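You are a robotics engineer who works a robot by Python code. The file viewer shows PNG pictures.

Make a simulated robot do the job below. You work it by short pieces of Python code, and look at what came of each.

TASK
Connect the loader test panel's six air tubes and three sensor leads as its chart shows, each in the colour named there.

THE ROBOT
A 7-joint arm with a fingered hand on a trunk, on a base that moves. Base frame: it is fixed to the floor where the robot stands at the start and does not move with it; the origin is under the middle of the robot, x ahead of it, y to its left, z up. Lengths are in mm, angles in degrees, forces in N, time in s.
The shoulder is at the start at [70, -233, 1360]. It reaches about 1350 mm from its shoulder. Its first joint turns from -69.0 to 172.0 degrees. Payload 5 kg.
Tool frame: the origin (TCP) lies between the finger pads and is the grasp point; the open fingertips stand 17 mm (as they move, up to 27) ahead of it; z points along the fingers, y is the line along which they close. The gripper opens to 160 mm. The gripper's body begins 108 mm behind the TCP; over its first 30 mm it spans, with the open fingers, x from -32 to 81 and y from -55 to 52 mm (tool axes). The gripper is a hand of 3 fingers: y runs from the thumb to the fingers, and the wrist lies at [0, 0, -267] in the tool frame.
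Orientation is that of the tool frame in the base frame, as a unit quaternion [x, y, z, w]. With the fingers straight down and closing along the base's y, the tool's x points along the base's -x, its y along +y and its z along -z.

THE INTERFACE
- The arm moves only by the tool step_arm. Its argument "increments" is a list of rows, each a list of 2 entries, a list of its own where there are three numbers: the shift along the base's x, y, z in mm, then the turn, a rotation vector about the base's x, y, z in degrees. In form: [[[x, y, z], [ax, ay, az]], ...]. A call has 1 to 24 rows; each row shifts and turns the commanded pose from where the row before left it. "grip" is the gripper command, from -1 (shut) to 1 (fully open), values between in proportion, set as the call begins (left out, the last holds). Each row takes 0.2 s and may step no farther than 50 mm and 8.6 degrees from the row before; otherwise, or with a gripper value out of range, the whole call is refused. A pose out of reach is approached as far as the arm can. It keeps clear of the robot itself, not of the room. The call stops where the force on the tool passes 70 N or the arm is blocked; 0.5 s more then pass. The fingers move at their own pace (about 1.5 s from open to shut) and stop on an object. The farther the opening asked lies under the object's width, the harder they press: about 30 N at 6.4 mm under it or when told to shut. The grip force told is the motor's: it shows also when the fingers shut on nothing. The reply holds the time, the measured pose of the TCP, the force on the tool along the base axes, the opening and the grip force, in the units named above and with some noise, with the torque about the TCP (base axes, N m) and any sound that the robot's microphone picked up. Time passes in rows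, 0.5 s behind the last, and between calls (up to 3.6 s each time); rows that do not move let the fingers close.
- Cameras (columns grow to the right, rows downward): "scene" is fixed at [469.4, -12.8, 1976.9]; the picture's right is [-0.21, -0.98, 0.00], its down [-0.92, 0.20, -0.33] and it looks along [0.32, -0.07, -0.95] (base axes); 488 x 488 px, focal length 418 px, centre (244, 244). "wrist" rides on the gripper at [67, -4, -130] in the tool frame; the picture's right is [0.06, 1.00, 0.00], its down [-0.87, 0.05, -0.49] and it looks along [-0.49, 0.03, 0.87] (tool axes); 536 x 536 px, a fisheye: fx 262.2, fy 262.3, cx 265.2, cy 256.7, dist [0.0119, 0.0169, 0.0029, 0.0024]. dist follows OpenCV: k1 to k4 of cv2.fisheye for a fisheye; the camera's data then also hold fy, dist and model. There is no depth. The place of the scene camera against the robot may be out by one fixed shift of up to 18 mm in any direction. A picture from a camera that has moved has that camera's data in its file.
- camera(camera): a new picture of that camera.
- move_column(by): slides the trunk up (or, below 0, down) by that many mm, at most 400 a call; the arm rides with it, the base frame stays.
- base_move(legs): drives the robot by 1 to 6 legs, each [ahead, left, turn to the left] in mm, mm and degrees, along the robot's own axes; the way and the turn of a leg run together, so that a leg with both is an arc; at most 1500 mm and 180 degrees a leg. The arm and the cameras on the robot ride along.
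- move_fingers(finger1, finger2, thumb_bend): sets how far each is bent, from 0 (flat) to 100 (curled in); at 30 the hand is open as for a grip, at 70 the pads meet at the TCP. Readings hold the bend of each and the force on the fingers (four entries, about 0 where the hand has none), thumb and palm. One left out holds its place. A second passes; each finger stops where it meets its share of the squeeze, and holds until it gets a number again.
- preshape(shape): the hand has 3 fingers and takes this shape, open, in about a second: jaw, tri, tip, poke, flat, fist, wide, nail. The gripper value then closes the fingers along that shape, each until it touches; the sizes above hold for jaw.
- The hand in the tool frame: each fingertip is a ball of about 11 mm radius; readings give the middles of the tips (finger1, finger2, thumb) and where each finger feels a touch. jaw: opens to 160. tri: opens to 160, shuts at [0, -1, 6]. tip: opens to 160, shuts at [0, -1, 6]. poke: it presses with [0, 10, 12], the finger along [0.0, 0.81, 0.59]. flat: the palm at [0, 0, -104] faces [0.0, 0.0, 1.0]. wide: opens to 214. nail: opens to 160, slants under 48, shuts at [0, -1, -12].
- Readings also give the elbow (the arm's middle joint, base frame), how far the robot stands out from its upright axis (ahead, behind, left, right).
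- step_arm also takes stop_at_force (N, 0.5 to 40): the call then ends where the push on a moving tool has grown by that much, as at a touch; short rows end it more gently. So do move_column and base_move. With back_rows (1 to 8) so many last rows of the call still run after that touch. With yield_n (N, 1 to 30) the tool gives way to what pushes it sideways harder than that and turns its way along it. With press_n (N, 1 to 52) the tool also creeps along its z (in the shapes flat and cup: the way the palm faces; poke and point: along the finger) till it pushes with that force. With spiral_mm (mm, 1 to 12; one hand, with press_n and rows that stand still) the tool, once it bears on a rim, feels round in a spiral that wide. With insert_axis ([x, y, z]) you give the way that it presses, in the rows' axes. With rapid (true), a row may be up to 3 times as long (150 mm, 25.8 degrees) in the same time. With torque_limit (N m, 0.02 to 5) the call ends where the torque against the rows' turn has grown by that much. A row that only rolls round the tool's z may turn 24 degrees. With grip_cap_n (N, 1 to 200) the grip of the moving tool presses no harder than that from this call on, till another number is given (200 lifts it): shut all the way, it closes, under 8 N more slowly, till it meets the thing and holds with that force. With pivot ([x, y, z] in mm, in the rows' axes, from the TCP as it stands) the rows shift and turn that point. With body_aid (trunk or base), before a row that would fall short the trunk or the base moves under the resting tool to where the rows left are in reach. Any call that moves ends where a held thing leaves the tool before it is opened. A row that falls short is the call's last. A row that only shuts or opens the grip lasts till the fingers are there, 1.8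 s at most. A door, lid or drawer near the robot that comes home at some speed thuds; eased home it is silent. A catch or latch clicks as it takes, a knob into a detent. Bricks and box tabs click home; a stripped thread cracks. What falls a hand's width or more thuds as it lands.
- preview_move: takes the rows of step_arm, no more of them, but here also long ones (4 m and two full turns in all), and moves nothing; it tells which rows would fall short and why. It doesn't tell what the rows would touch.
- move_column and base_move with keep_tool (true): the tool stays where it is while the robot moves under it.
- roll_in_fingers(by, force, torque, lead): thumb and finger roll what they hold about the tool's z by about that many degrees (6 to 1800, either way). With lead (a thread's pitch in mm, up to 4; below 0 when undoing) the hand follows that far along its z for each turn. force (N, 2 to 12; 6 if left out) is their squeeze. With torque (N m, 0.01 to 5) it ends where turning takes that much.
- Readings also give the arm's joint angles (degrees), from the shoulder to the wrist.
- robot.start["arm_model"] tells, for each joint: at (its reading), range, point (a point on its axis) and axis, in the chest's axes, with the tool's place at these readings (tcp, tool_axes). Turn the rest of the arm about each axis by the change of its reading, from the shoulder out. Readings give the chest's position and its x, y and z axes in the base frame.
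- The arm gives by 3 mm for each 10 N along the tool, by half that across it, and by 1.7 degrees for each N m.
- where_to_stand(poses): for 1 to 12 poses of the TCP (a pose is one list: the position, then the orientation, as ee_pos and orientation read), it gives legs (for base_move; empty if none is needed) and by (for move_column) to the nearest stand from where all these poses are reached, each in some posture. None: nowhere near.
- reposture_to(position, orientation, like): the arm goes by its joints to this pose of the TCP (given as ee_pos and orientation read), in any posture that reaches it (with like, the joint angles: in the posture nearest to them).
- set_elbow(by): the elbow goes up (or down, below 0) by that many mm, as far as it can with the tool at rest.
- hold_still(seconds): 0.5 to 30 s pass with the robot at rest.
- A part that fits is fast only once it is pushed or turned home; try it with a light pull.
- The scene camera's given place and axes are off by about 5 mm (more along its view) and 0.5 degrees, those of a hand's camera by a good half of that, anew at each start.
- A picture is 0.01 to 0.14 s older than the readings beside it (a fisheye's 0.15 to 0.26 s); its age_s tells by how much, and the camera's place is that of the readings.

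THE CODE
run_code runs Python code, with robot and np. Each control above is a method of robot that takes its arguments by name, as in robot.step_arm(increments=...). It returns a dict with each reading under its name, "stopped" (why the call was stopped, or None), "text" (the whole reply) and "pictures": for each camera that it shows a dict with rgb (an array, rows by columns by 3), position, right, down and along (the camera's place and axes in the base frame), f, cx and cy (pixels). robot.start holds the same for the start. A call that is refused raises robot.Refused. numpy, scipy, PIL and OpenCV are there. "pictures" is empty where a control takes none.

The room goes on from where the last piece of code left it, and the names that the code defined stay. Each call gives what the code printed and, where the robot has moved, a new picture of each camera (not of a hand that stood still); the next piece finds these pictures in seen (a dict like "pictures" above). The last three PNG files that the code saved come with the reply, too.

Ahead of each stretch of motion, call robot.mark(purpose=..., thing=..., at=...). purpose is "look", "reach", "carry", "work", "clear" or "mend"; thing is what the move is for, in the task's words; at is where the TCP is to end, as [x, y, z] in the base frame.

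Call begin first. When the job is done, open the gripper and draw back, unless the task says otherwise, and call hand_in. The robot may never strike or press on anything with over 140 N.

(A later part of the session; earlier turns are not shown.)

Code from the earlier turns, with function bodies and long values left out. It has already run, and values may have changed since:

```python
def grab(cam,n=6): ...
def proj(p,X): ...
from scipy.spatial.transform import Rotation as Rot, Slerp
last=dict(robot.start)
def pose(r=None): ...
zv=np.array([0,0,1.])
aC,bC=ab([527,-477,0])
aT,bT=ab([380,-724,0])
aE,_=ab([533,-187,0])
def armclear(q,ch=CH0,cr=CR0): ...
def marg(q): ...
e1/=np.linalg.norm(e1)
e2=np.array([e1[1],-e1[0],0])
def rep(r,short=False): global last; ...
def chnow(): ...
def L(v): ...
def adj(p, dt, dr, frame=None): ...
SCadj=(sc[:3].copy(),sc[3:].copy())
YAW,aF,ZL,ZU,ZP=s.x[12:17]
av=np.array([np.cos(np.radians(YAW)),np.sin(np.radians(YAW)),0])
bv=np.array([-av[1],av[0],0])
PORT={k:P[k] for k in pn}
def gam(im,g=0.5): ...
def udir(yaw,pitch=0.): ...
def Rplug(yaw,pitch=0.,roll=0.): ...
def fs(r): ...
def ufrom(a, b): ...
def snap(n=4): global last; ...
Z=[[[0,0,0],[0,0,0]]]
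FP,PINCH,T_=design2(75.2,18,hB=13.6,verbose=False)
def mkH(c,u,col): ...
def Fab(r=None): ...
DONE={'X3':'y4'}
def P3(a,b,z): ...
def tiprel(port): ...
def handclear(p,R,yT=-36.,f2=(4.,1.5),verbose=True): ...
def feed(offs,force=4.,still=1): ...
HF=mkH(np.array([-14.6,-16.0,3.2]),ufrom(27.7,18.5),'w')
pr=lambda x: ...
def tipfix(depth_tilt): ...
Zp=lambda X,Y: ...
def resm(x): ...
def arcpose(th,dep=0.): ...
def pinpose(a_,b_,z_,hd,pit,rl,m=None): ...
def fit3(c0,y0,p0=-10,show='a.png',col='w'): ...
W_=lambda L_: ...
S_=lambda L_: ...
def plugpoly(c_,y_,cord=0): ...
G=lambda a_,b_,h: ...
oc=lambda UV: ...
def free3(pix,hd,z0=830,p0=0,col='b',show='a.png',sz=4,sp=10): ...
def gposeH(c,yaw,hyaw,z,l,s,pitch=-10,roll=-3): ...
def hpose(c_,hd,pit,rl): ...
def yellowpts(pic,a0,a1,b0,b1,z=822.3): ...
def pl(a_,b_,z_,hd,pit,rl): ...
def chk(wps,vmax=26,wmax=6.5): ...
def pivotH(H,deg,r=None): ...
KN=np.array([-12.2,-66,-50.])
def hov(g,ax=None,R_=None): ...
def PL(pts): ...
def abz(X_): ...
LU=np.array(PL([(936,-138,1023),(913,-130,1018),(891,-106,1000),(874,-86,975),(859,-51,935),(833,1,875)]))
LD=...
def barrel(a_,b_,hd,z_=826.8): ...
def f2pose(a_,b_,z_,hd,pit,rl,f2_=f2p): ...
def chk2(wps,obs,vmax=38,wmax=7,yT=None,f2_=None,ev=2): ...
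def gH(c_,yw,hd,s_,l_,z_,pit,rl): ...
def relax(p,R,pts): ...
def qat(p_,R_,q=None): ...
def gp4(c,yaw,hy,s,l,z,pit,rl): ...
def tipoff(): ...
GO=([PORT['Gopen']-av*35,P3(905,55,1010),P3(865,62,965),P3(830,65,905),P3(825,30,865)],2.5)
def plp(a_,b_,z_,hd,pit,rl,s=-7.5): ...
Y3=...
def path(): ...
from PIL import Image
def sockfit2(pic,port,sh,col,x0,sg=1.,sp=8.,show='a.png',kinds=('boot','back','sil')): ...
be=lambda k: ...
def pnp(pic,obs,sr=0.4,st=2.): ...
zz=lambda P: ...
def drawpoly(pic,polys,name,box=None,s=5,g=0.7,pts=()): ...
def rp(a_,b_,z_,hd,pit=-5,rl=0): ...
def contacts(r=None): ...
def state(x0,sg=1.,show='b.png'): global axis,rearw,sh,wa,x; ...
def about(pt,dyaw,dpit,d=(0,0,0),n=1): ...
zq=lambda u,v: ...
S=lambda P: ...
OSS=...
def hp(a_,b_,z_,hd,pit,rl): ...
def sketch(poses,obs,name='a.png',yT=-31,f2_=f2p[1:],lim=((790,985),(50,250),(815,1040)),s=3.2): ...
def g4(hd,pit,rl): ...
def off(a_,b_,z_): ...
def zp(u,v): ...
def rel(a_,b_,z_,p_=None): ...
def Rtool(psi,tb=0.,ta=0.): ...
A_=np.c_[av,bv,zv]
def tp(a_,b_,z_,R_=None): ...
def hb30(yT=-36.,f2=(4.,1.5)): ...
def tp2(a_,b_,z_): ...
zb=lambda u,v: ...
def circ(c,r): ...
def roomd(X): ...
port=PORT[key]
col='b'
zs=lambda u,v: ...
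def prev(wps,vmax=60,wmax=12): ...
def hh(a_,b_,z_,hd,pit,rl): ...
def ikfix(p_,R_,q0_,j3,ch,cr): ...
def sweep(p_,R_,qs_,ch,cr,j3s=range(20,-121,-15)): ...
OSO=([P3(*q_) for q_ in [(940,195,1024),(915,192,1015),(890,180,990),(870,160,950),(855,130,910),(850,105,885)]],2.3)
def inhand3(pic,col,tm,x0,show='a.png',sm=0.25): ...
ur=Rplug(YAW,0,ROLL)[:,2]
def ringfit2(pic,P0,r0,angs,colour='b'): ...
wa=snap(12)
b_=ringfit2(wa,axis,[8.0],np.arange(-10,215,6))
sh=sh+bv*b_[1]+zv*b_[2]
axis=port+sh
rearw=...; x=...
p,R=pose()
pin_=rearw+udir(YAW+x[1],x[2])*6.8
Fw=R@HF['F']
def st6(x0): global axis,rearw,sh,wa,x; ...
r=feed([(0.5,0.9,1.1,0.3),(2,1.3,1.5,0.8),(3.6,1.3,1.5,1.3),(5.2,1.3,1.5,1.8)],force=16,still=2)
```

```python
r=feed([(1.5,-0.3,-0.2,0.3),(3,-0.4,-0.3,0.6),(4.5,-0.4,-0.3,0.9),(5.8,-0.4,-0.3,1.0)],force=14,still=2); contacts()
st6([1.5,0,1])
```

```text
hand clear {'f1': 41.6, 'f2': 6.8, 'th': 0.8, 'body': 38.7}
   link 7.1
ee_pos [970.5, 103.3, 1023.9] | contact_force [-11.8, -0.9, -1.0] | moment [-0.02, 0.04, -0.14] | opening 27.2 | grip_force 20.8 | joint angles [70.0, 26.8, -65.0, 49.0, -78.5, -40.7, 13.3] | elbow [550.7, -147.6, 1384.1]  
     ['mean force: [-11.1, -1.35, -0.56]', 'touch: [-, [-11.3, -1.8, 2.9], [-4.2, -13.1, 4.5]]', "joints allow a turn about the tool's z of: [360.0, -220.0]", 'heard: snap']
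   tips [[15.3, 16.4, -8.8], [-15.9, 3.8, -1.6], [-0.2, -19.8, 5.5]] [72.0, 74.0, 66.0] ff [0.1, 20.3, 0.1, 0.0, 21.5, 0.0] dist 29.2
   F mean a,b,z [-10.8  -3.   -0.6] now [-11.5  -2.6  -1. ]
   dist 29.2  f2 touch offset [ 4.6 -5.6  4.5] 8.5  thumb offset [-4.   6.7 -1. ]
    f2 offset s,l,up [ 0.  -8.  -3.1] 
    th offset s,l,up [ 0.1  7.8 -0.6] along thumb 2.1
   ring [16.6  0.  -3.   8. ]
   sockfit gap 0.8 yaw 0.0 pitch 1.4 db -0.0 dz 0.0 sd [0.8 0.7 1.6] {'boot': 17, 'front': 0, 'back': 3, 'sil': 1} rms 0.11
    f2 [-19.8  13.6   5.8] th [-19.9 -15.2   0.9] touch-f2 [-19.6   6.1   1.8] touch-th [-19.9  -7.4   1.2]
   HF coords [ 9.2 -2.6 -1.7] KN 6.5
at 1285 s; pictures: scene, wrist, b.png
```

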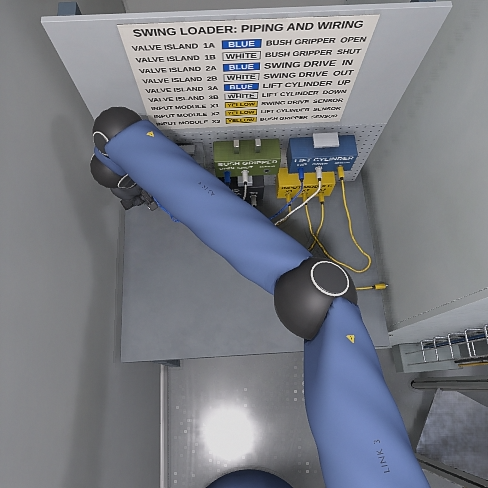

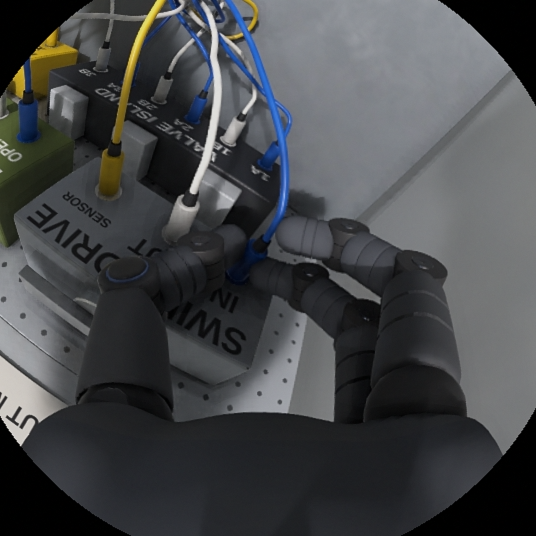

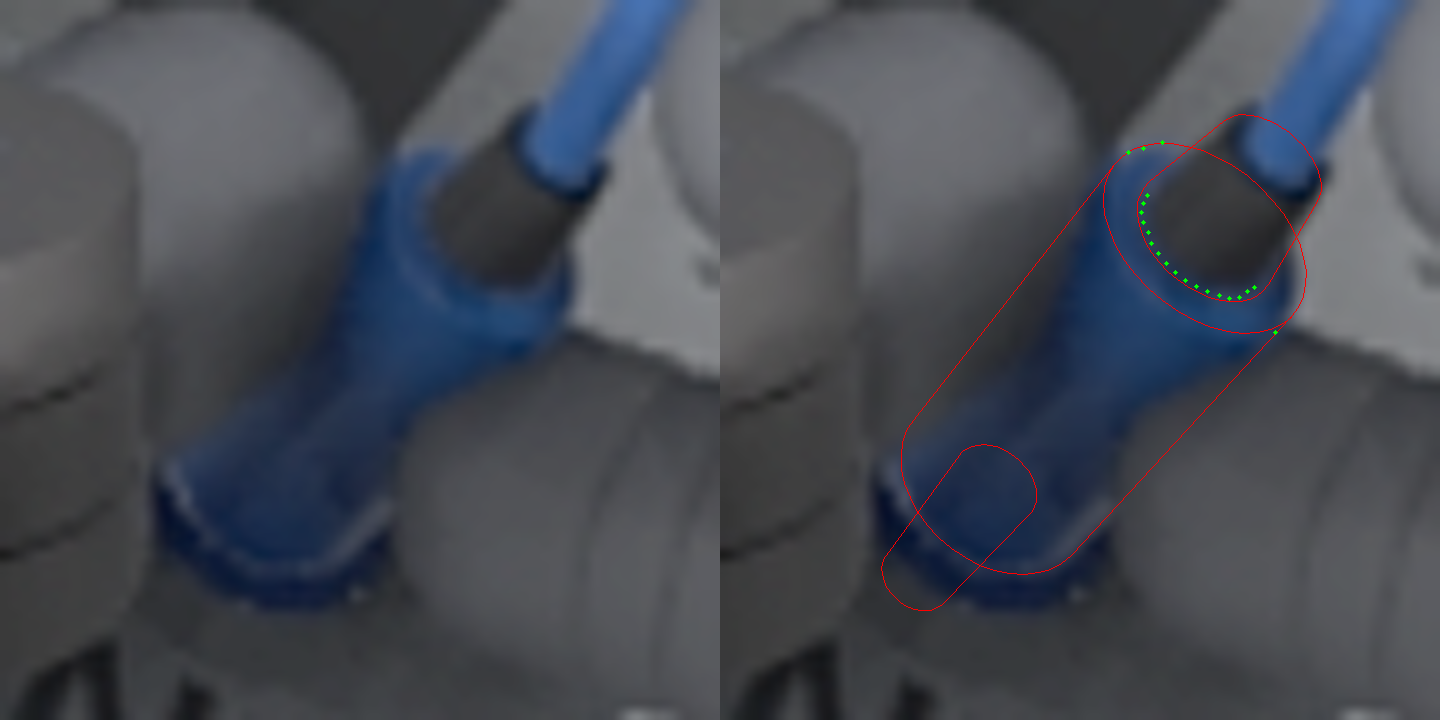

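```python
r=rep(robot.step_arm(increments=[[L(-av*2.0-bv*0.15),[0,0,0]]]*3+Z*3)); fs(r); Fab(r)
wa=snap(8); tiprel(axis)
Image.fromarray(gam(wa['rgb'],0.6)[200:340,170:310]).resize((980,980),Image.BICUBIC).save('b.png')
```

```text
ee_pos [969.4, 103.9, 1023.7] | contact_force [9.2, 0.3, -1.4] | moment [0.01, 0.02, 0.05] | opening 27.6 | grip_force 19.2 | joint angles [69.8, 27.4, -64.8, 50.6, -78.9, -41.1, 14.3] | elbow [546.5, -153.7, 1383.6]  
     ['mean force: [7.56, -0.97, -0.64]', 'touch: [-, [-10.6, -1.8, 3.3], [-4.2, -13.6, 4.6]]', "joints allow a turn about the tool's z of: [360.0, -220.0]"]
   tips [[15.3, 16.4, -8.8], [-15.0, 3.2, -1.6], [0.0, -21.1, 4.9]] [72.0, 74.0, 66.0] ff [0.0, 21.0, 0.0, 0.0, 17.8, 0.0] dist 29.3
   F mean a,b,z [ 7.6  0.1 -0.6] now [ 9.1  1.6 -1.4]
    f2 [-20.6  12.6   5.5] th [-19.9 -16.4   1.5] touch-f2 [-20.4   5.7   1. ] touch-th [-19.9  -7.8   1. ]
at 1287 s; pictures: scene, wrist, b.png
```

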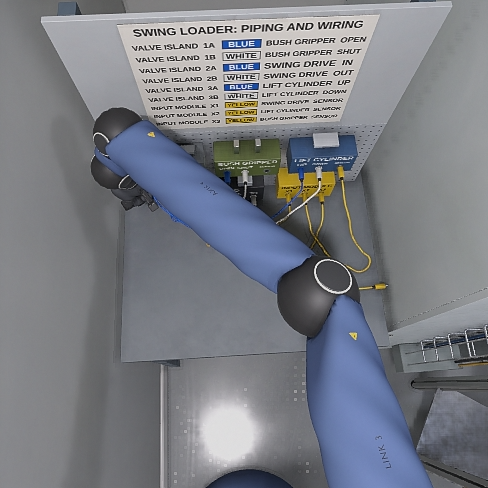

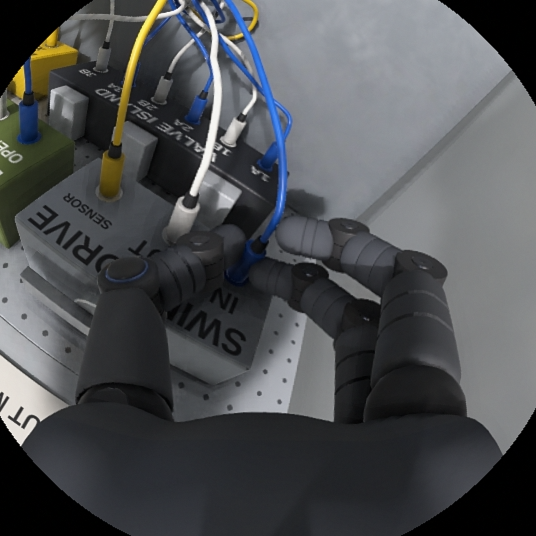

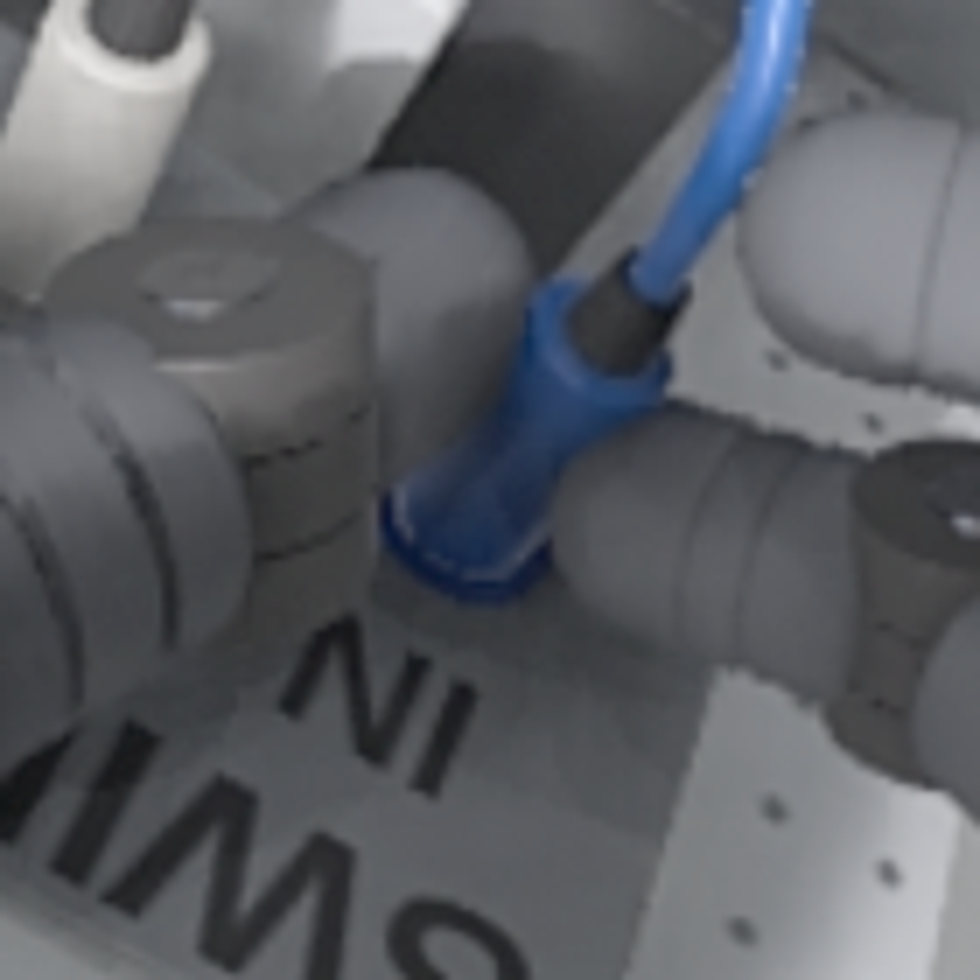

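```python
DONE['Sin']='b'
p,R=pose()
robot.mark(purpose='clear',thing='blue air tube at SWING DRIVE IN',at=L(p+ur*35-av*60))
r=rep(robot.move_fingers(thumb_bend=61.5,finger2=72)); fs(r); Fab(r)
rv=lambda d:L(-bv*d)
r=rep(robot.step_arm(increments=[[L(ur*7-av*2.5),[0,0,0]],[L(ur*12-av*5),rv(1)],[L(ur*10-av*14),rv(3)],[L(ur*5-av*26-bv*4),rv(5)]]+Z*2,stop_at_force=8)); fs(r); Fab(r)
wa=snap(8)
Image.fromarray(gam(wa['rgb'],0.7)[130:350,130:350]).resize((1100,1100),Image.BICUBIC).save('b.png')
sc=adj(grab('scene',10),*SCadj); drawpoly(sc,[],'c.png',box=(230,160,410,330),s=6)
```

```text
ee_pos [967.0, 104.6, 1024.8] | contact_force [-0.1, 0.0, 0.1] | moment [0.04, 0.02, 0.04] | opening 35.2 | grip_force 0.2 | joint angles [69.8, 27.3, -64.8, 50.7, -79.1, -41.1, 14.4] | elbow [546.5, -153.7, 1383.6]  
     ['mean force: [1.88, 0.19, -0.2]']
   tips [[15.3, 16.4, -8.8], [-15.8, 6.8, 3.8], [-0.1, -29.4, 5.2]] [72.0, 72.0, 62.0] ff [0.0, 0.2, 0.0, 0.0, 0.0, 0.0] dist 39.5
   F mean a,b,z [ 1.8  0.5 -0.2] now [-0.1 -0.   0.1]
ee_pos [918.8, 101.5, 1057.8] | contact_force [-0.1, 0.8, 0.0] | moment [0.03, 0.02, 0.02] | opening 35.6 | grip_force 0.0 | joint angles [72.1, 34.4, -75.6, 71.6, -80.4, -42.8, 32.6] | elbow [549.5, -217.6, 1404.2]  
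     ['mean force: [0.03, 0.38, 0.07]', "joints allow a turn about the tool's z of: [140.0, -230.0]"]
   tips [[15.3, 16.4, -8.8], [-15.0, 6.6, 4.4], [0.0, -29.7, 4.6]] [72.0, 72.0, 61.0] ff [0.1, 0.1, 0.0, 0.0, 0.0, 0.0] dist 39.3
   F mean a,b,z [-0.   0.4  0.1] now [-0.2  0.8  0. ]
at 1291 s; pictures: scene, wrist, b.png, c.png
```

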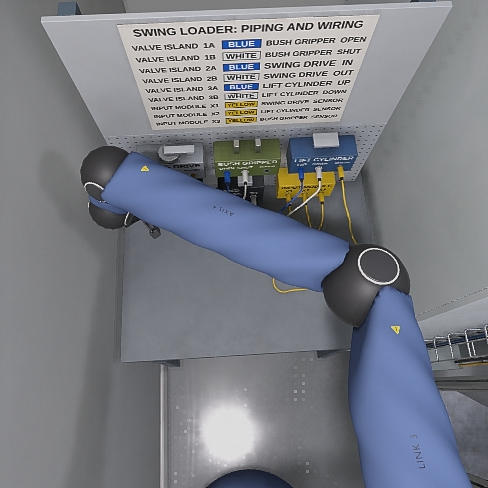

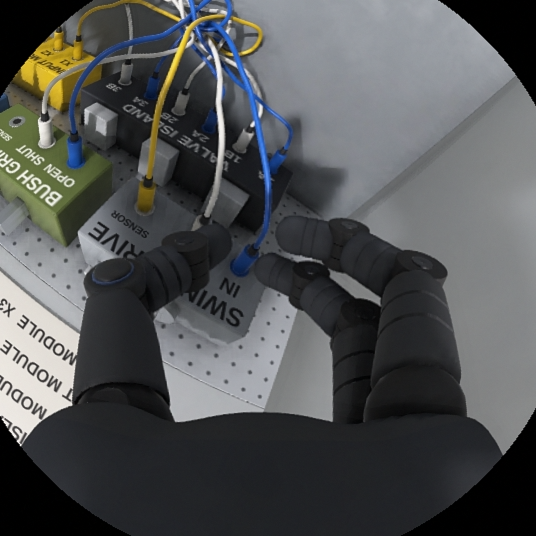

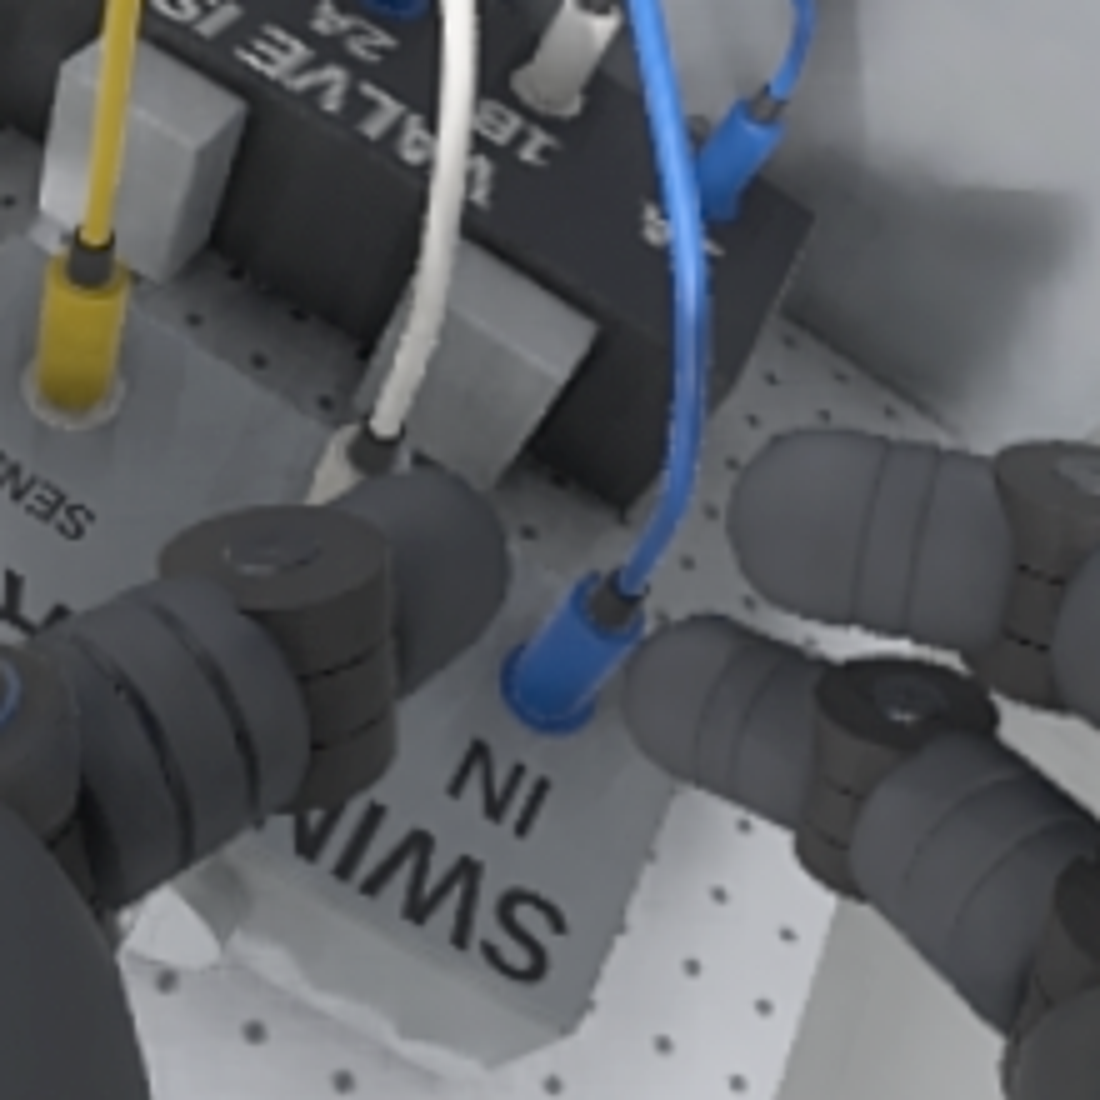

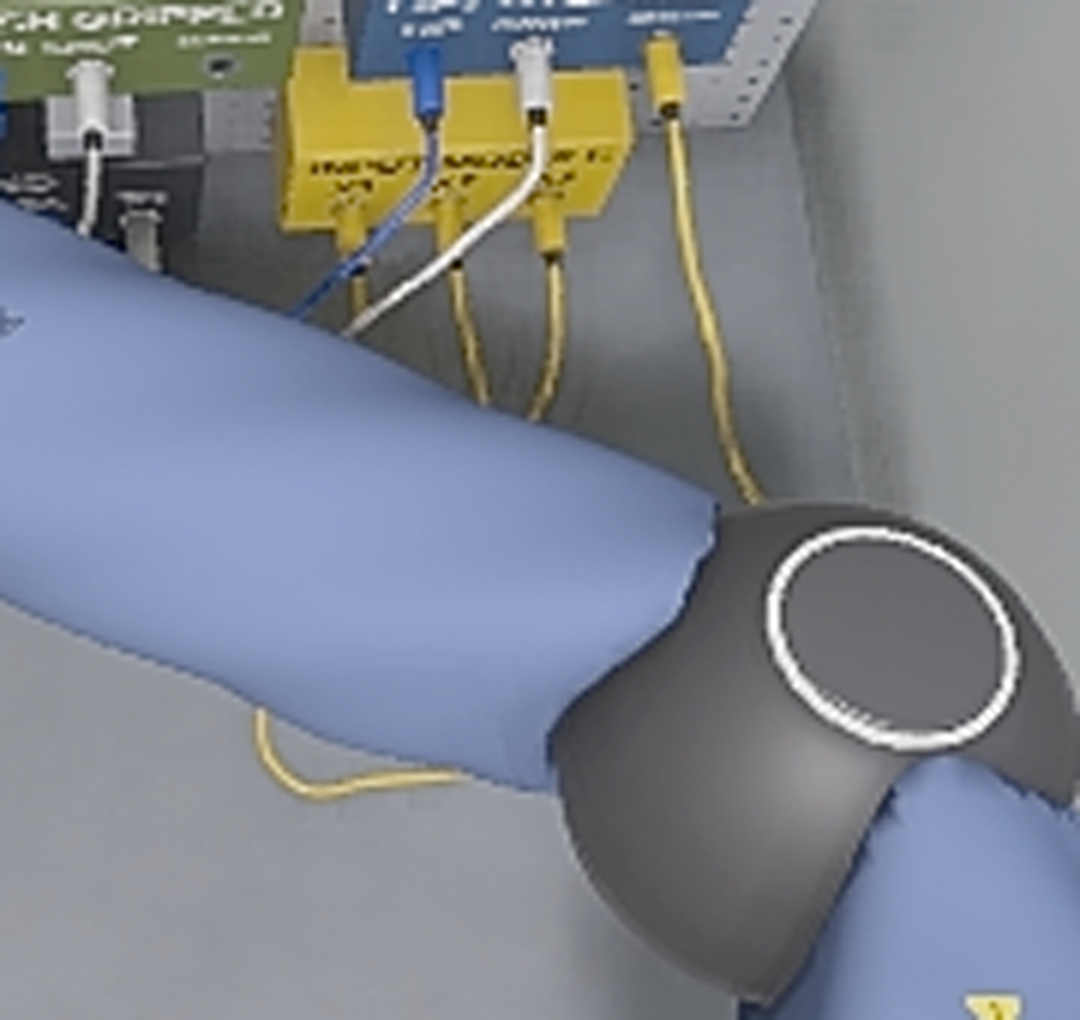

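```python
key='GS'; port=PORT[key]; col='y'
print('aC,bC,aT,bT,aE',aC,bC,aT,bT,aE,e1,e2)
c3=P3(697,-368,827); y3=YAW-90
ch,cr=chnow()
for pit,rl in ((-7,-2),(0,0),(8,0),(8,10),(8,-10)):
    pg,Rg=gp4(c3,y3,y3,-7,18,830.5,pit,rl); print(pit,rl,'hand',handclear(pg,Rg,-34,(0,-1)),(A_.T@Rg[:,2]).round(2))
pg,Rg=gp4(c3,y3,y3,-7,18,830.5,4,0)
for nm,d in (('here',[0,0,0]),('base back 85',[-85,8,0]),('back 200',[-200,20,0])):
    print(nm); sweep(pg,Rg,[20,45,-50,90,-70,-30,110],ch+np.array(d),cr,range(-90,61,15))
print([abz(np.array(q_)).round().tolist() for q_ in (Y3[0] if len(Y3)==2 else Y3)])
```

```text
aC,bC,aT,bT,aE 591.0281240957652 -394.8971467709545 481.6875992051216 -660.7216182114871 554.5996798104437 [ 0.78 -0.62  0.  ] [-0.62 -0.78  0.  ]
   hand clear {'f1': 48.9, 'f2': 13.6, 'th': -2.0, 'body': 10.0}
-7 -2 hand -2.0 [-0.24 -0.2  -0.95]
   hand clear {'f1': 48.9, 'f2': 12.5, 'th': 5.7, 'body': 26.9}
0 0 hand 5.7 [-0.21 -0.31 -0.93]
   hand clear {'f1': 48.2, 'f2': 11.5, 'th': 6.8, 'body': 45.9}
8 0 hand 6.8 [-0.2  -0.44 -0.88]
   hand clear {'f1': 48.2, 'f2': 11.5, 'th': 5.8, 'body': 45.1}
8 10 hand 5.8 [-0.04 -0.44 -0.9 ]
   hand clear {'f1': 48.2, 'f2': 11.6, 'th': 7.7, 'body': 45.2}
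8 -10 hand 7.7 [-0.36 -0.43 -0.82]
here
   [57.0, 62.0, -90.0, 67.0, -80.0, -14.0, 98.0] marg 4 clear -20 elbow [421.0, -476.0, 1386.0]
   [48.0, 62.0, -75.0, 66.0, -85.0, -20.0, 96.0] marg -1 clear -26 elbow [404.0, -481.0, 1356.0]
   [40.0, 60.0, -60.0, 64.0, -89.0, -27.0, 94.0] marg -5 clear -27 elbow [387.0, -481.0, 1325.0]
   [33.0, 58.0, -45.0, 63.0, -94.0, -35.0, 92.0] marg -10 clear -22 elbow [371.0, -475.0, 1290.0]
   [28.0, 54.0, -30.0, 60.0, -100.0, -45.0, 91.0] marg -16 clear -12 elbow [356.0, -460.0, 1253.0]
   [25.0, 48.0, -15.0, 57.0, -108.0, -57.0, 91.0] marg -24 clear -5 elbow [346.0, -432.0, 1213.0]
   [25.0, 41.0, 0.0, 52.0, -121.0, -72.0, 96.0] marg -37 clear 11 elbow [349.0, -386.0, 1179.0]
   [18.0, 18.0, 45.0, 71.0, -68.0, -118.0, 20.0] marg -3 clear 9 elbow [264.0, -236.0, 1055.0]
   [27.0, 14.0, 60.0, 64.0, -91.0, -132.0, 32.0] marg -17 clear 2 elbow [320.0, -181.0, 1078.0]
base back 85
   [60.0, 54.0, -90.0, 47.0, -81.0, -12.0, 87.0] marg 3 clear 37 elbow [381.0, -396.0, 1364.0]
   [54.0, 53.0, -75.0, 45.0, -84.0, -21.0, 83.0] marg -0 clear 32 elbow [367.0, -399.0, 1338.0]
   [48.0, 52.0, -60.0, 43.0, -88.0, -31.0, 80.0] marg -4 clear 29 elbow [355.0, -398.0, 1313.0]
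   [44.0, 50.0, -45.0, 41.0, -91.0, -42.0, 77.0] marg -7 clear 22 elbow [344.0, -392.0, 1287.0]
   [40.0, 47.0, -30.0, 39.0, -94.0, -54.0, 75.0] marg -10 clear 18 elbow [335.0, -381.0, 1262.0]
   [37.0, 44.0, -15.0, 37.0, -97.0, -66.0, 72.0] marg -13 clear 16 elbow [329.0, -365.0, 1239.0]
   [36.0, 40.0, 0.0, 34.0, -99.0, -80.0, 69.0] marg -15 clear 2 elbow [326.0, -344.0, 1220.0]
   [36.0, 36.0, 15.0, 32.0, -102.0, -95.0, 67.0] marg -18 clear -9 elbow [326.0, -321.0, 1206.0]
   [38.0, 33.0, 30.0, 29.0, -105.0, -111.0, 65.0] marg -21 clear -13 elbow [332.0, -297.0, 1199.0]
   [40.0, 30.0, 45.0, 26.0, -107.0, -127.0, 62.0] marg -23 clear -10 elbow [339.0, -276.0, 1197.0]
   [42.0, 28.0, 60.0, 24.0, -109.0, -143.0, 59.0] marg -28 clear 1 elbow [347.0, -258.0, 1199.0]
back 200
   [55.0, 38.0, -15.0, 7.0, -47.0, -73.0, 18.0] marg 5 clear 33 elbow [299.0, -268.0, 1314.0]
   [45.0, 37.0, 0.0, 22.0, -40.0, -85.0, 9.0] marg 20 clear 33 elbow [257.0, -288.0, 1254.0]
[[775.0, -130.0, 822.0], [762.0, -105.0, 822.0], [757.0, -80.0, 822.0], [748.0, -67.0, 822.0], [730.0, -62.0, 823.0], [712.0, -66.0, 823.0], [701.0, -78.0, 823.0], [699.0, -100.0, 822.0], [700.0, -135.0, 822.0], [700.0, -160.0, 822.0], [694.0, -205.0, 822.0]]
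at 1291 s; pictures: none, as the robot has not moved
```

```python
bx,by,bh=last['robot x, y, heading']; ch,cr=chnow()
def chest(x_,y_,h_,dz=0):
    Q_=Rot.from_euler('z',h_-bh,degrees=True).as_matrix(); return np.r_[x_,y_,dz]+Q_@(ch-np.r_[bx,by,0]),Q_@cr
def bestpost(p_,R_,ch_,cr_,q0_,j3s):
    q=np.array(q0_,float); best=(-99,None,None,None)
    for j3 in j3s:
        q2,e,pts=ikfix(p_,R_,q,j3,ch_,cr_)
        if e>1: continue
        q=q2; m_,c_=marg(q),armclear(q,ch_,cr_); s_=min(m_*4,c_)
        if s_>best[0]: best=(s_,q.copy(),m_,c_)
    return best
print(cr.round(2), 'stands out',last['stands out'])
res=[]
pg,Rg=gp4(c3,y3,y3,-7,18,830.5,4,4)
for x_ in (-260,-200,-141):
    for y_ in (67,100):
        for h_ in (22,35,50):
            c1,c2=chest(x_,y_,h_); b1=bestpost(pg,Rg,c1,c2,[60,55,-105,60,-75,0,95],range(-120,-44,15))
            if b1[1] is not None: print(x_,y_,h_,'score %.0f'%b1[0],b1[1].round().tolist(),'marg %.0f clear %.0f'%b1[2:])
```

```text
[[ 0.93 -0.38  0.01]
 [ 0.38  0.93 -0.  ]
 [-0.01  0.    1.  ]] stands out [1030.0, 280.0, 280.0, 620.0]
-260 67 22 score 62 [73.0, 50.0, -120.0, 49.0, -68.0, 5.0, 96.0] marg 16 clear 65
-260 67 35 score 61 [69.0, 67.0, -120.0, 57.0, -64.0, 6.0, 100.0] marg 20 clear 61
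-260 67 50 score 76 [59.0, 83.0, -120.0, 62.0, -53.0, 12.0, 105.0] marg 27 clear 76
-260 100 22 score 66 [72.0, 51.0, -120.0, 46.0, -68.0, 6.0, 93.0] marg 16 clear 76
-260 100 35 score 76 [68.0, 68.0, -120.0, 55.0, -63.0, 7.0, 97.0] marg 21 clear 76
-260 100 50 score 76 [56.0, 83.0, -120.0, 60.0, -51.0, 14.0, 104.0] marg 27 clear 76
-200 67 22 score 21 [74.0, 57.0, -120.0, 63.0, -68.0, -1.0, 102.0] marg 16 clear 21
-200 67 35 score 22 [70.0, 73.0, -120.0, 69.0, -63.0, 0.0, 105.0] marg 21 clear 22
-200 67 50 score 49 [58.0, 88.0, -120.0, 73.0, -52.0, 6.0, 109.0] marg 27 clear 49
-200 100 22 score 37 [74.0, 58.0, -120.0, 61.0, -67.0, -0.0, 100.0] marg 17 clear 37
-200 100 35 score 42 [69.0, 74.0, -120.0, 67.0, -62.0, 1.0, 102.0] marg 22 clear 42
-200 100 50 score 76 [56.0, 89.0, -120.0, 71.0, -50.0, 8.0, 107.0] marg 27 clear 76
-141 67 22 score -19 [75.0, 62.0, -120.0, 74.0, -67.0, -6.0, 107.0] marg 17 clear -19
-141 67 35 score -17 [70.0, 78.0, -120.0, 79.0, -62.0, -5.0, 109.0] marg 22 clear -17
-141 67 50 score 29 [-22.0, 93.0, -45.0, 82.0, -46.0, 3.0, 115.0] marg 38 clear 29
-141 100 22 score 0 [74.0, 64.0, -120.0, 72.0, -66.0, -5.0, 104.0] marg 18 clear 0
-141 100 35 score 3 [69.0, 79.0, -120.0, 77.0, -61.0, -4.0, 106.0] marg 23 clear 3
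-141 100 50 score 64 [-26.0, 93.0, -45.0, 80.0, -42.0, 6.0, 114.0] marg 40 clear 64
at 1291 s; pictures: none, as the robot has not moved
```

```python
for st in ((-228,75,22.2),(-235,85,35),(-235,85,45)):
    c1,c2=chest(*st); print('stand',st,'shoulder',(c1+c2@[66,-227,0]).round())
    for pit,rl in ((4,4),(10,8)):
        pg,Rg=gp4(c3,y3,y3,-7,18,830.5,pit,rl); print(' pick',pit,rl); sweep(pg,Rg,[60,55,-105,60,-75,0,95],c1,c2,range(-120,-29,15))
    Hs=mkH(np.array([-14,-10.4,7.]),ufrom(29,14),'y'); R2=Rplug(YAW,1,18)@Hs['F'].T; pp=port+av*11-R2@Hs['tip']
    print(' GS'); sweep(pp,R2,[60,45,-105,60,-75,0,15],c1,c2,range(-120,-29,30))
```

```text
stand (-228, 75, 22.2) shoulder [ -74. -115. 1544.]
 pick 4 4
   [73.0, 55.0, -120.0, 57.0, -68.0, 2.0, 99.0] marg 16 clear 43 elbow [399.0, -397.0, 1427.0]
   [67.0, 56.0, -105.0, 55.0, -73.0, -6.0, 94.0] marg 11 clear 33 elbow [382.0, -411.0, 1400.0]
   [60.0, 57.0, -90.0, 53.0, -77.0, -14.0, 91.0] marg 7 clear 27 elbow [367.0, -420.0, 1373.0]
   [53.0, 56.0, -75.0, 51.0, -81.0, -22.0, 87.0] marg 3 clear 23 elbow [352.0, -424.0, 1345.0]
   [46.0, 55.0, -60.0, 50.0, -85.0, -31.0, 84.0] marg -1 clear 15 elbow [338.0, -423.0, 1317.0]
   [41.0, 53.0, -45.0, 48.0, -88.0, -41.0, 81.0] marg -4 clear 10 elbow [325.0, -417.0, 1288.0]
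   [36.0, 49.0, -30.0, 46.0, -92.0, -52.0, 78.0] marg -8 clear 8 elbow [314.0, -405.0, 1259.0]
 pick 10 8
   [73.0, 54.0, -120.0, 60.0, -69.0, -6.0, 104.0] marg 15 clear 55 elbow [401.0, -392.0, 1423.0]
   [66.0, 56.0, -105.0, 58.0, -73.0, -14.0, 100.0] marg 11 clear 44 elbow [382.0, -409.0, 1396.0]
   [59.0, 56.0, -90.0, 56.0, -78.0, -22.0, 96.0] marg 6 clear 38 elbow [365.0, -419.0, 1368.0]
   [52.0, 56.0, -75.0, 55.0, -81.0, -30.0, 93.0] marg 3 clear 35 elbow [349.0, -424.0, 1339.0]
   [45.0, 55.0, -60.0, 54.0, -85.0, -38.0, 89.0] marg -1 clear 28 elbow [333.0, -424.0, 1310.0]
   [39.0, 52.0, -45.0, 52.0, -88.0, -48.0, 86.0] marg -4 clear 24 elbow [318.0, -419.0, 1278.0]
   [34.0, 49.0, -30.0, 51.0, -91.0, -58.0, 83.0] marg -7 clear 23 elbow [304.0, -406.0, 1246.0]
 GS
   [91.0, 48.0, -120.0, 55.0, -50.0, 11.0, 17.0] marg 27 clear 71 elbow [447.0, -329.0, 1530.0]
   [78.0, 49.0, -90.0, 51.0, -62.0, -3.0, 3.0] marg 22 clear 71 elbow [434.0, -344.0, 1463.0]
   [66.0, 47.0, -60.0, 47.0, -70.0, -20.0, -8.0] marg 14 clear 71 elbow [422.0, -337.0, 1398.0]
   [57.0, 42.0, -30.0, 45.0, -75.0, -40.0, -20.0] marg 9 clear 71 elbow [410.0, -311.0, 1336.0]
stand (-235, 85, 35) shoulder [ -43.  -67. 1544.]
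 pick 4 4
   [69.0, 70.0, -120.0, 61.0, -63.0, 4.0, 101.0] marg 21 clear 55 elbow [416.0, -379.0, 1451.0]
   [60.0, 72.0, -105.0, 60.0, -67.0, -1.0, 97.0] marg 17 clear 45 elbow [403.0, -391.0, 1432.0]
   [51.0, 72.0, -90.0, 59.0, -71.0, -6.0, 94.0] marg 13 clear 38 elbow [390.0, -401.0, 1413.0]
   [42.0, 72.0, -75.0, 58.0, -74.0, -11.0, 91.0] marg 10 clear 33 elbow [377.0, -409.0, 1394.0]
   [33.0, 70.0, -60.0, 56.0, -77.0, -17.0, 88.0] marg 7 clear 30 elbow [364.0, -414.0, 1372.0]
   [25.0, 68.0, -45.0, 55.0, -81.0, -24.0, 85.0] marg 3 clear 25 elbow [351.0, -417.0, 1347.0]
   [19.0, 65.0, -30.0, 54.0, -84.0, -32.0, 82.0] marg -0 clear 19 elbow [336.0, -415.0, 1318.0]
 pick 10 8
   [69.0, 70.0, -120.0, 64.0, -64.0, -4.0, 106.0] marg 20 clear 67 elbow [419.0, -374.0, 1448.0]
   [60.0, 71.0, -105.0, 63.0, -68.0, -9.0, 102.0] marg 16 clear 56 elbow [404.0, -388.0, 1429.0]
   [50.0, 72.0, -90.0, 62.0, -71.0, -14.0, 100.0] marg 13 clear 48 elbow [390.0, -400.0, 1410.0]
   [41.0, 71.0, -75.0, 61.0, -74.0, -19.0, 97.0] marg 10 clear 43 elbow [377.0, -408.0, 1390.0]
   [32.0, 70.0, -60.0, 60.0, -77.0, -25.0, 94.0] marg 7 clear 40 elbow [362.0, -414.0, 1367.0]
   [24.0, 68.0, -45.0, 59.0, -80.0, -31.0, 91.0] marg 4 clear 37 elbow [347.0, -417.0, 1342.0]
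   [17.0, 65.0, -30.0, 58.0, -84.0, -39.0, 88.0] marg 0 clear 31 elbow [331.0, -417.0, 1312.0]
 GS
   [92.0, 67.0, -120.0, 61.0, -50.0, 8.0, 15.0] marg 27 clear 71 elbow [452.0, -335.0, 1535.0]
   [75.0, 68.0, -90.0, 59.0, -59.0, -1.0, 6.0] marg 25 clear 71 elbow [440.0, -348.0, 1482.0]
   [58.0, 66.0, -60.0, 56.0, -67.0, -12.0, -2.0] marg 17 clear 71 elbow [430.0, -349.0, 1427.0]
   [45.0, 61.0, -30.0, 54.0, -74.0, -27.0, -11.0] marg 10 clear 71 elbow [419.0, -333.0, 1364.0]
stand (-235, 85, 45) shoulder [ -19.  -31. 1544.]
 pick 4 4
   [63.0, 81.0, -120.0, 65.0, -56.0, 7.0, 103.0] marg 27 clear 73 elbow [437.0, -353.0, 1475.0]
   [51.0, 82.0, -105.0, 64.0, -59.0, 5.0, 101.0] marg 25 clear 66 elbow [429.0, -362.0, 1466.0]
   [39.0, 82.0, -90.0, 63.0, -61.0, 3.0, 99.0] marg 23 clear 60 elbow [421.0, -370.0, 1457.0]
   [27.0, 82.0, -75.0, 63.0, -64.0, 0.0, 97.0] marg 20 clear 54 elbow [413.0, -377.0, 1447.0]
   [16.0, 81.0, -60.0, 62.0, -66.0, -3.0, 95.0] marg 18 clear 49 elbow [405.0, -384.0, 1436.0]
   [6.0, 80.0, -45.0, 61.0, -69.0, -6.0, 93.0] marg 15 clear 43 elbow [394.0, -392.0, 1422.0]
   [-4.0, 77.0, -30.0, 60.0, -72.0, -11.0, 90.0] marg 12 clear 38 elbow [381.0, -399.0, 1402.0]
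 pick 10 8
   [63.0, 81.0, -120.0, 67.0, -58.0, -1.0, 108.0] marg 26 clear 81 elbow [440.0, -348.0, 1472.0]
   [51.0, 81.0, -105.0, 67.0, -60.0, -4.0, 106.0] marg 24 clear 75 elbow [431.0, -358.0, 1463.0]
   [39.0, 82.0, -90.0, 66.0, -62.0, -6.0, 104.0] marg 22 clear 70 elbow [423.0, -367.0, 1453.0]
   [28.0, 81.0, -75.0, 66.0, -65.0, -8.0, 103.0] marg 19 clear 64 elbow [414.0, -375.0, 1443.0]
   [16.0, 81.0, -60.0, 65.0, -67.0, -11.0, 101.0] marg 17 clear 59 elbow [405.0, -383.0, 1432.0]
   [5.0, 79.0, -45.0, 64.0, -69.0, -15.0, 98.0] marg 15 clear 53 elbow [394.0, -391.0, 1417.0]
   [-4.0, 77.0, -30.0, 64.0, -72.0, -19.0, 95.0] marg 12 clear 47 elbow [379.0, -399.0, 1397.0]
 GS
   [94.0, 81.0, -120.0, 65.0, -51.0, 6.0, 13.0] marg 27 clear 71 elbow [453.0, -336.0, 1534.0]
   [70.0, 82.0, -90.0, 64.0, -55.0, 2.0, 9.0] marg 29 clear 71 elbow [446.0, -345.0, 1507.0]
   [47.0, 81.0, -60.0, 63.0, -60.0, -3.0, 5.0] marg 24 clear 71 elbow [440.0, -349.0, 1477.0]
   [27.0, 77.0, -30.0, 61.0, -66.0, -11.0, -1.0] marg 18 clear 71 elbow [431.0, -350.0, 1434.0]
at 1291 s; pictures: none, as the robot has not moved
```

```python
OSI=([P3(*q_) for q_ in [(940,241,1024),(915,238,1015),(885,222,990),(855,185,945),(832,135,905),(828,85,880)]],2.3)
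OB=[OSI,OSO,OSS,GO,LU if isinstance(LU,tuple) else (LU,2.3),LD if isinstance(LD,tuple) else (LD,2.3)]
p,R=pose(); print('now',abz(p).round(),(Rot.from_matrix(R@FP).as_euler('ZYX',degrees=True)*[1,-1,1]-[YAW,0,0]).round())
wps=[hh(840,180,1075,-5,16,12),hh(780,40,1050,-25,18,14),hh(750,-70,1000,-45,14,14)]
chk2(wps,OB,ev=2); print(prev(wps)[:300])
```

```text
now [ 894.  236. 1057.] [2. 9. 7.]
0 [ 894.  236. 1057.] q [ 72.  34. -76.  71. -80. -42.  31.] hc 52.7 [29.5, 33.2, 72.3, 148.4, 273.4, 300.7]
2 [ 854.  203. 1065.] q [ 70.  40. -75.  83. -81. -46.  42.] hc 93.6 [60.5, 59.1, 68.6, 124.1, 243.6, 271.9]
4 [ 814.  151. 1065.] q [ 67.  45. -75.  94. -85. -50.  56.] hc 134.5 [101.3, 88.0, 81.7, 103.1, 203.3, 234.1]
6 [ 786.   88. 1054.] q [ 66.  49. -76.  99. -92. -52.  71.] hc 161.7 [137.4, 125.3, 92.7, 99.3, 160.6, 195.8]
8 [ 764.   26. 1037.] q [ 64.  52. -77. 101. -96. -51.  84.] hc 183.8 [155.3, 159.2, 114.8, 105.0, 130.5, 161.8]
10 [ 746.  -34. 1010.] q [ 62.  54. -78. 101. -98. -48.  94.] hc 202.0 [160.0, 171.6, 130.4, 122.2, 109.3, 134.5]
12 [738. -67. 992.] q [ 61.  56. -78. 100. -98. -46.  98.] hc 207.2 [157.1, 175.2, 134.4, 127.1, 105.8, 119.5]
every row is in reach
fingertips at the last pose, as now bent (base frame): [[713.0, -152.0, 989.0], [737.0, -176.0, 995.0], [708.0, -202.0, 995.0]]
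at 1291 s; pictures: scene, wrist
```

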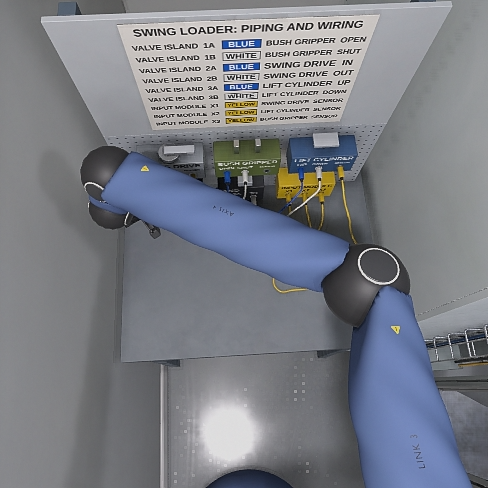

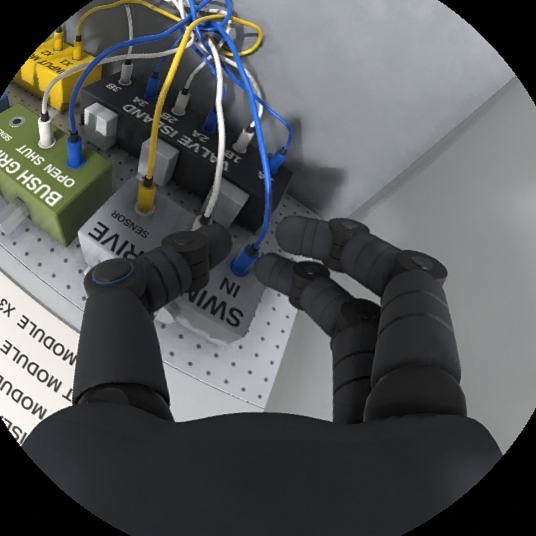

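```python
import inspect
from PIL import Image
sc=adj(grab('scene',10),*SCadj)
im=Image.fromarray(gam(sc['rgb']) if False else sc['rgb']).resize((1220,1220),Image.LANCZOS); im.save('s.png')
wa=snap(4); Image.fromarray(wa['rgb']).resize((1072,1072),Image.LANCZOS).save('w.png')
print(last['text'])
print(proj(sc,c3))
```

```text
clock: 1291.0
ee_pos: [918.8, 101.5, 1057.8]
orientation: [-0.171, 0.955, -0.12, 0.211]
contact_force: [-0.1, 0.8, 0.0]
mean force: [0.03, 0.38, 0.07]
moment: [0.03, 0.02, 0.02]
opening: 35.6
grip_force: 0.0
shape: fingers
bend: [72.0, 72.0, 61.0]
finger forces: [0.1, 0.1, 0.0, 0.0, 0.0, 0.0]
fingertips: [[15.3, 16.4, -8.8], [-15.0, 6.6, 4.4], [0.0, -29.7, 4.6]]
joint angles: [72.1, 34.4, -75.6, 71.6, -80.4, -42.8, 32.6]
elbow: [549.5, -217.6, 1404.2]
joints allow a turn about the tool's z of: [140.0, -230.0]
trunk travel left (down, up): [-936.0, 4.0]
robot x, y, heading: [-141.5, 66.7, 22.2]
stands out: [1030.0, 280.0, 280.0, 620.0]
chest position: [-134.0, 61.9, 1545.4]
chest axes: [[0.9268, 0.3755, -0.0054], [-0.3755, 0.9268, 0.0041], [0.0065, -0.0018, 1.0]]
[381.81 286.22]
at 1291 s; pictures: s.png, w.png
```

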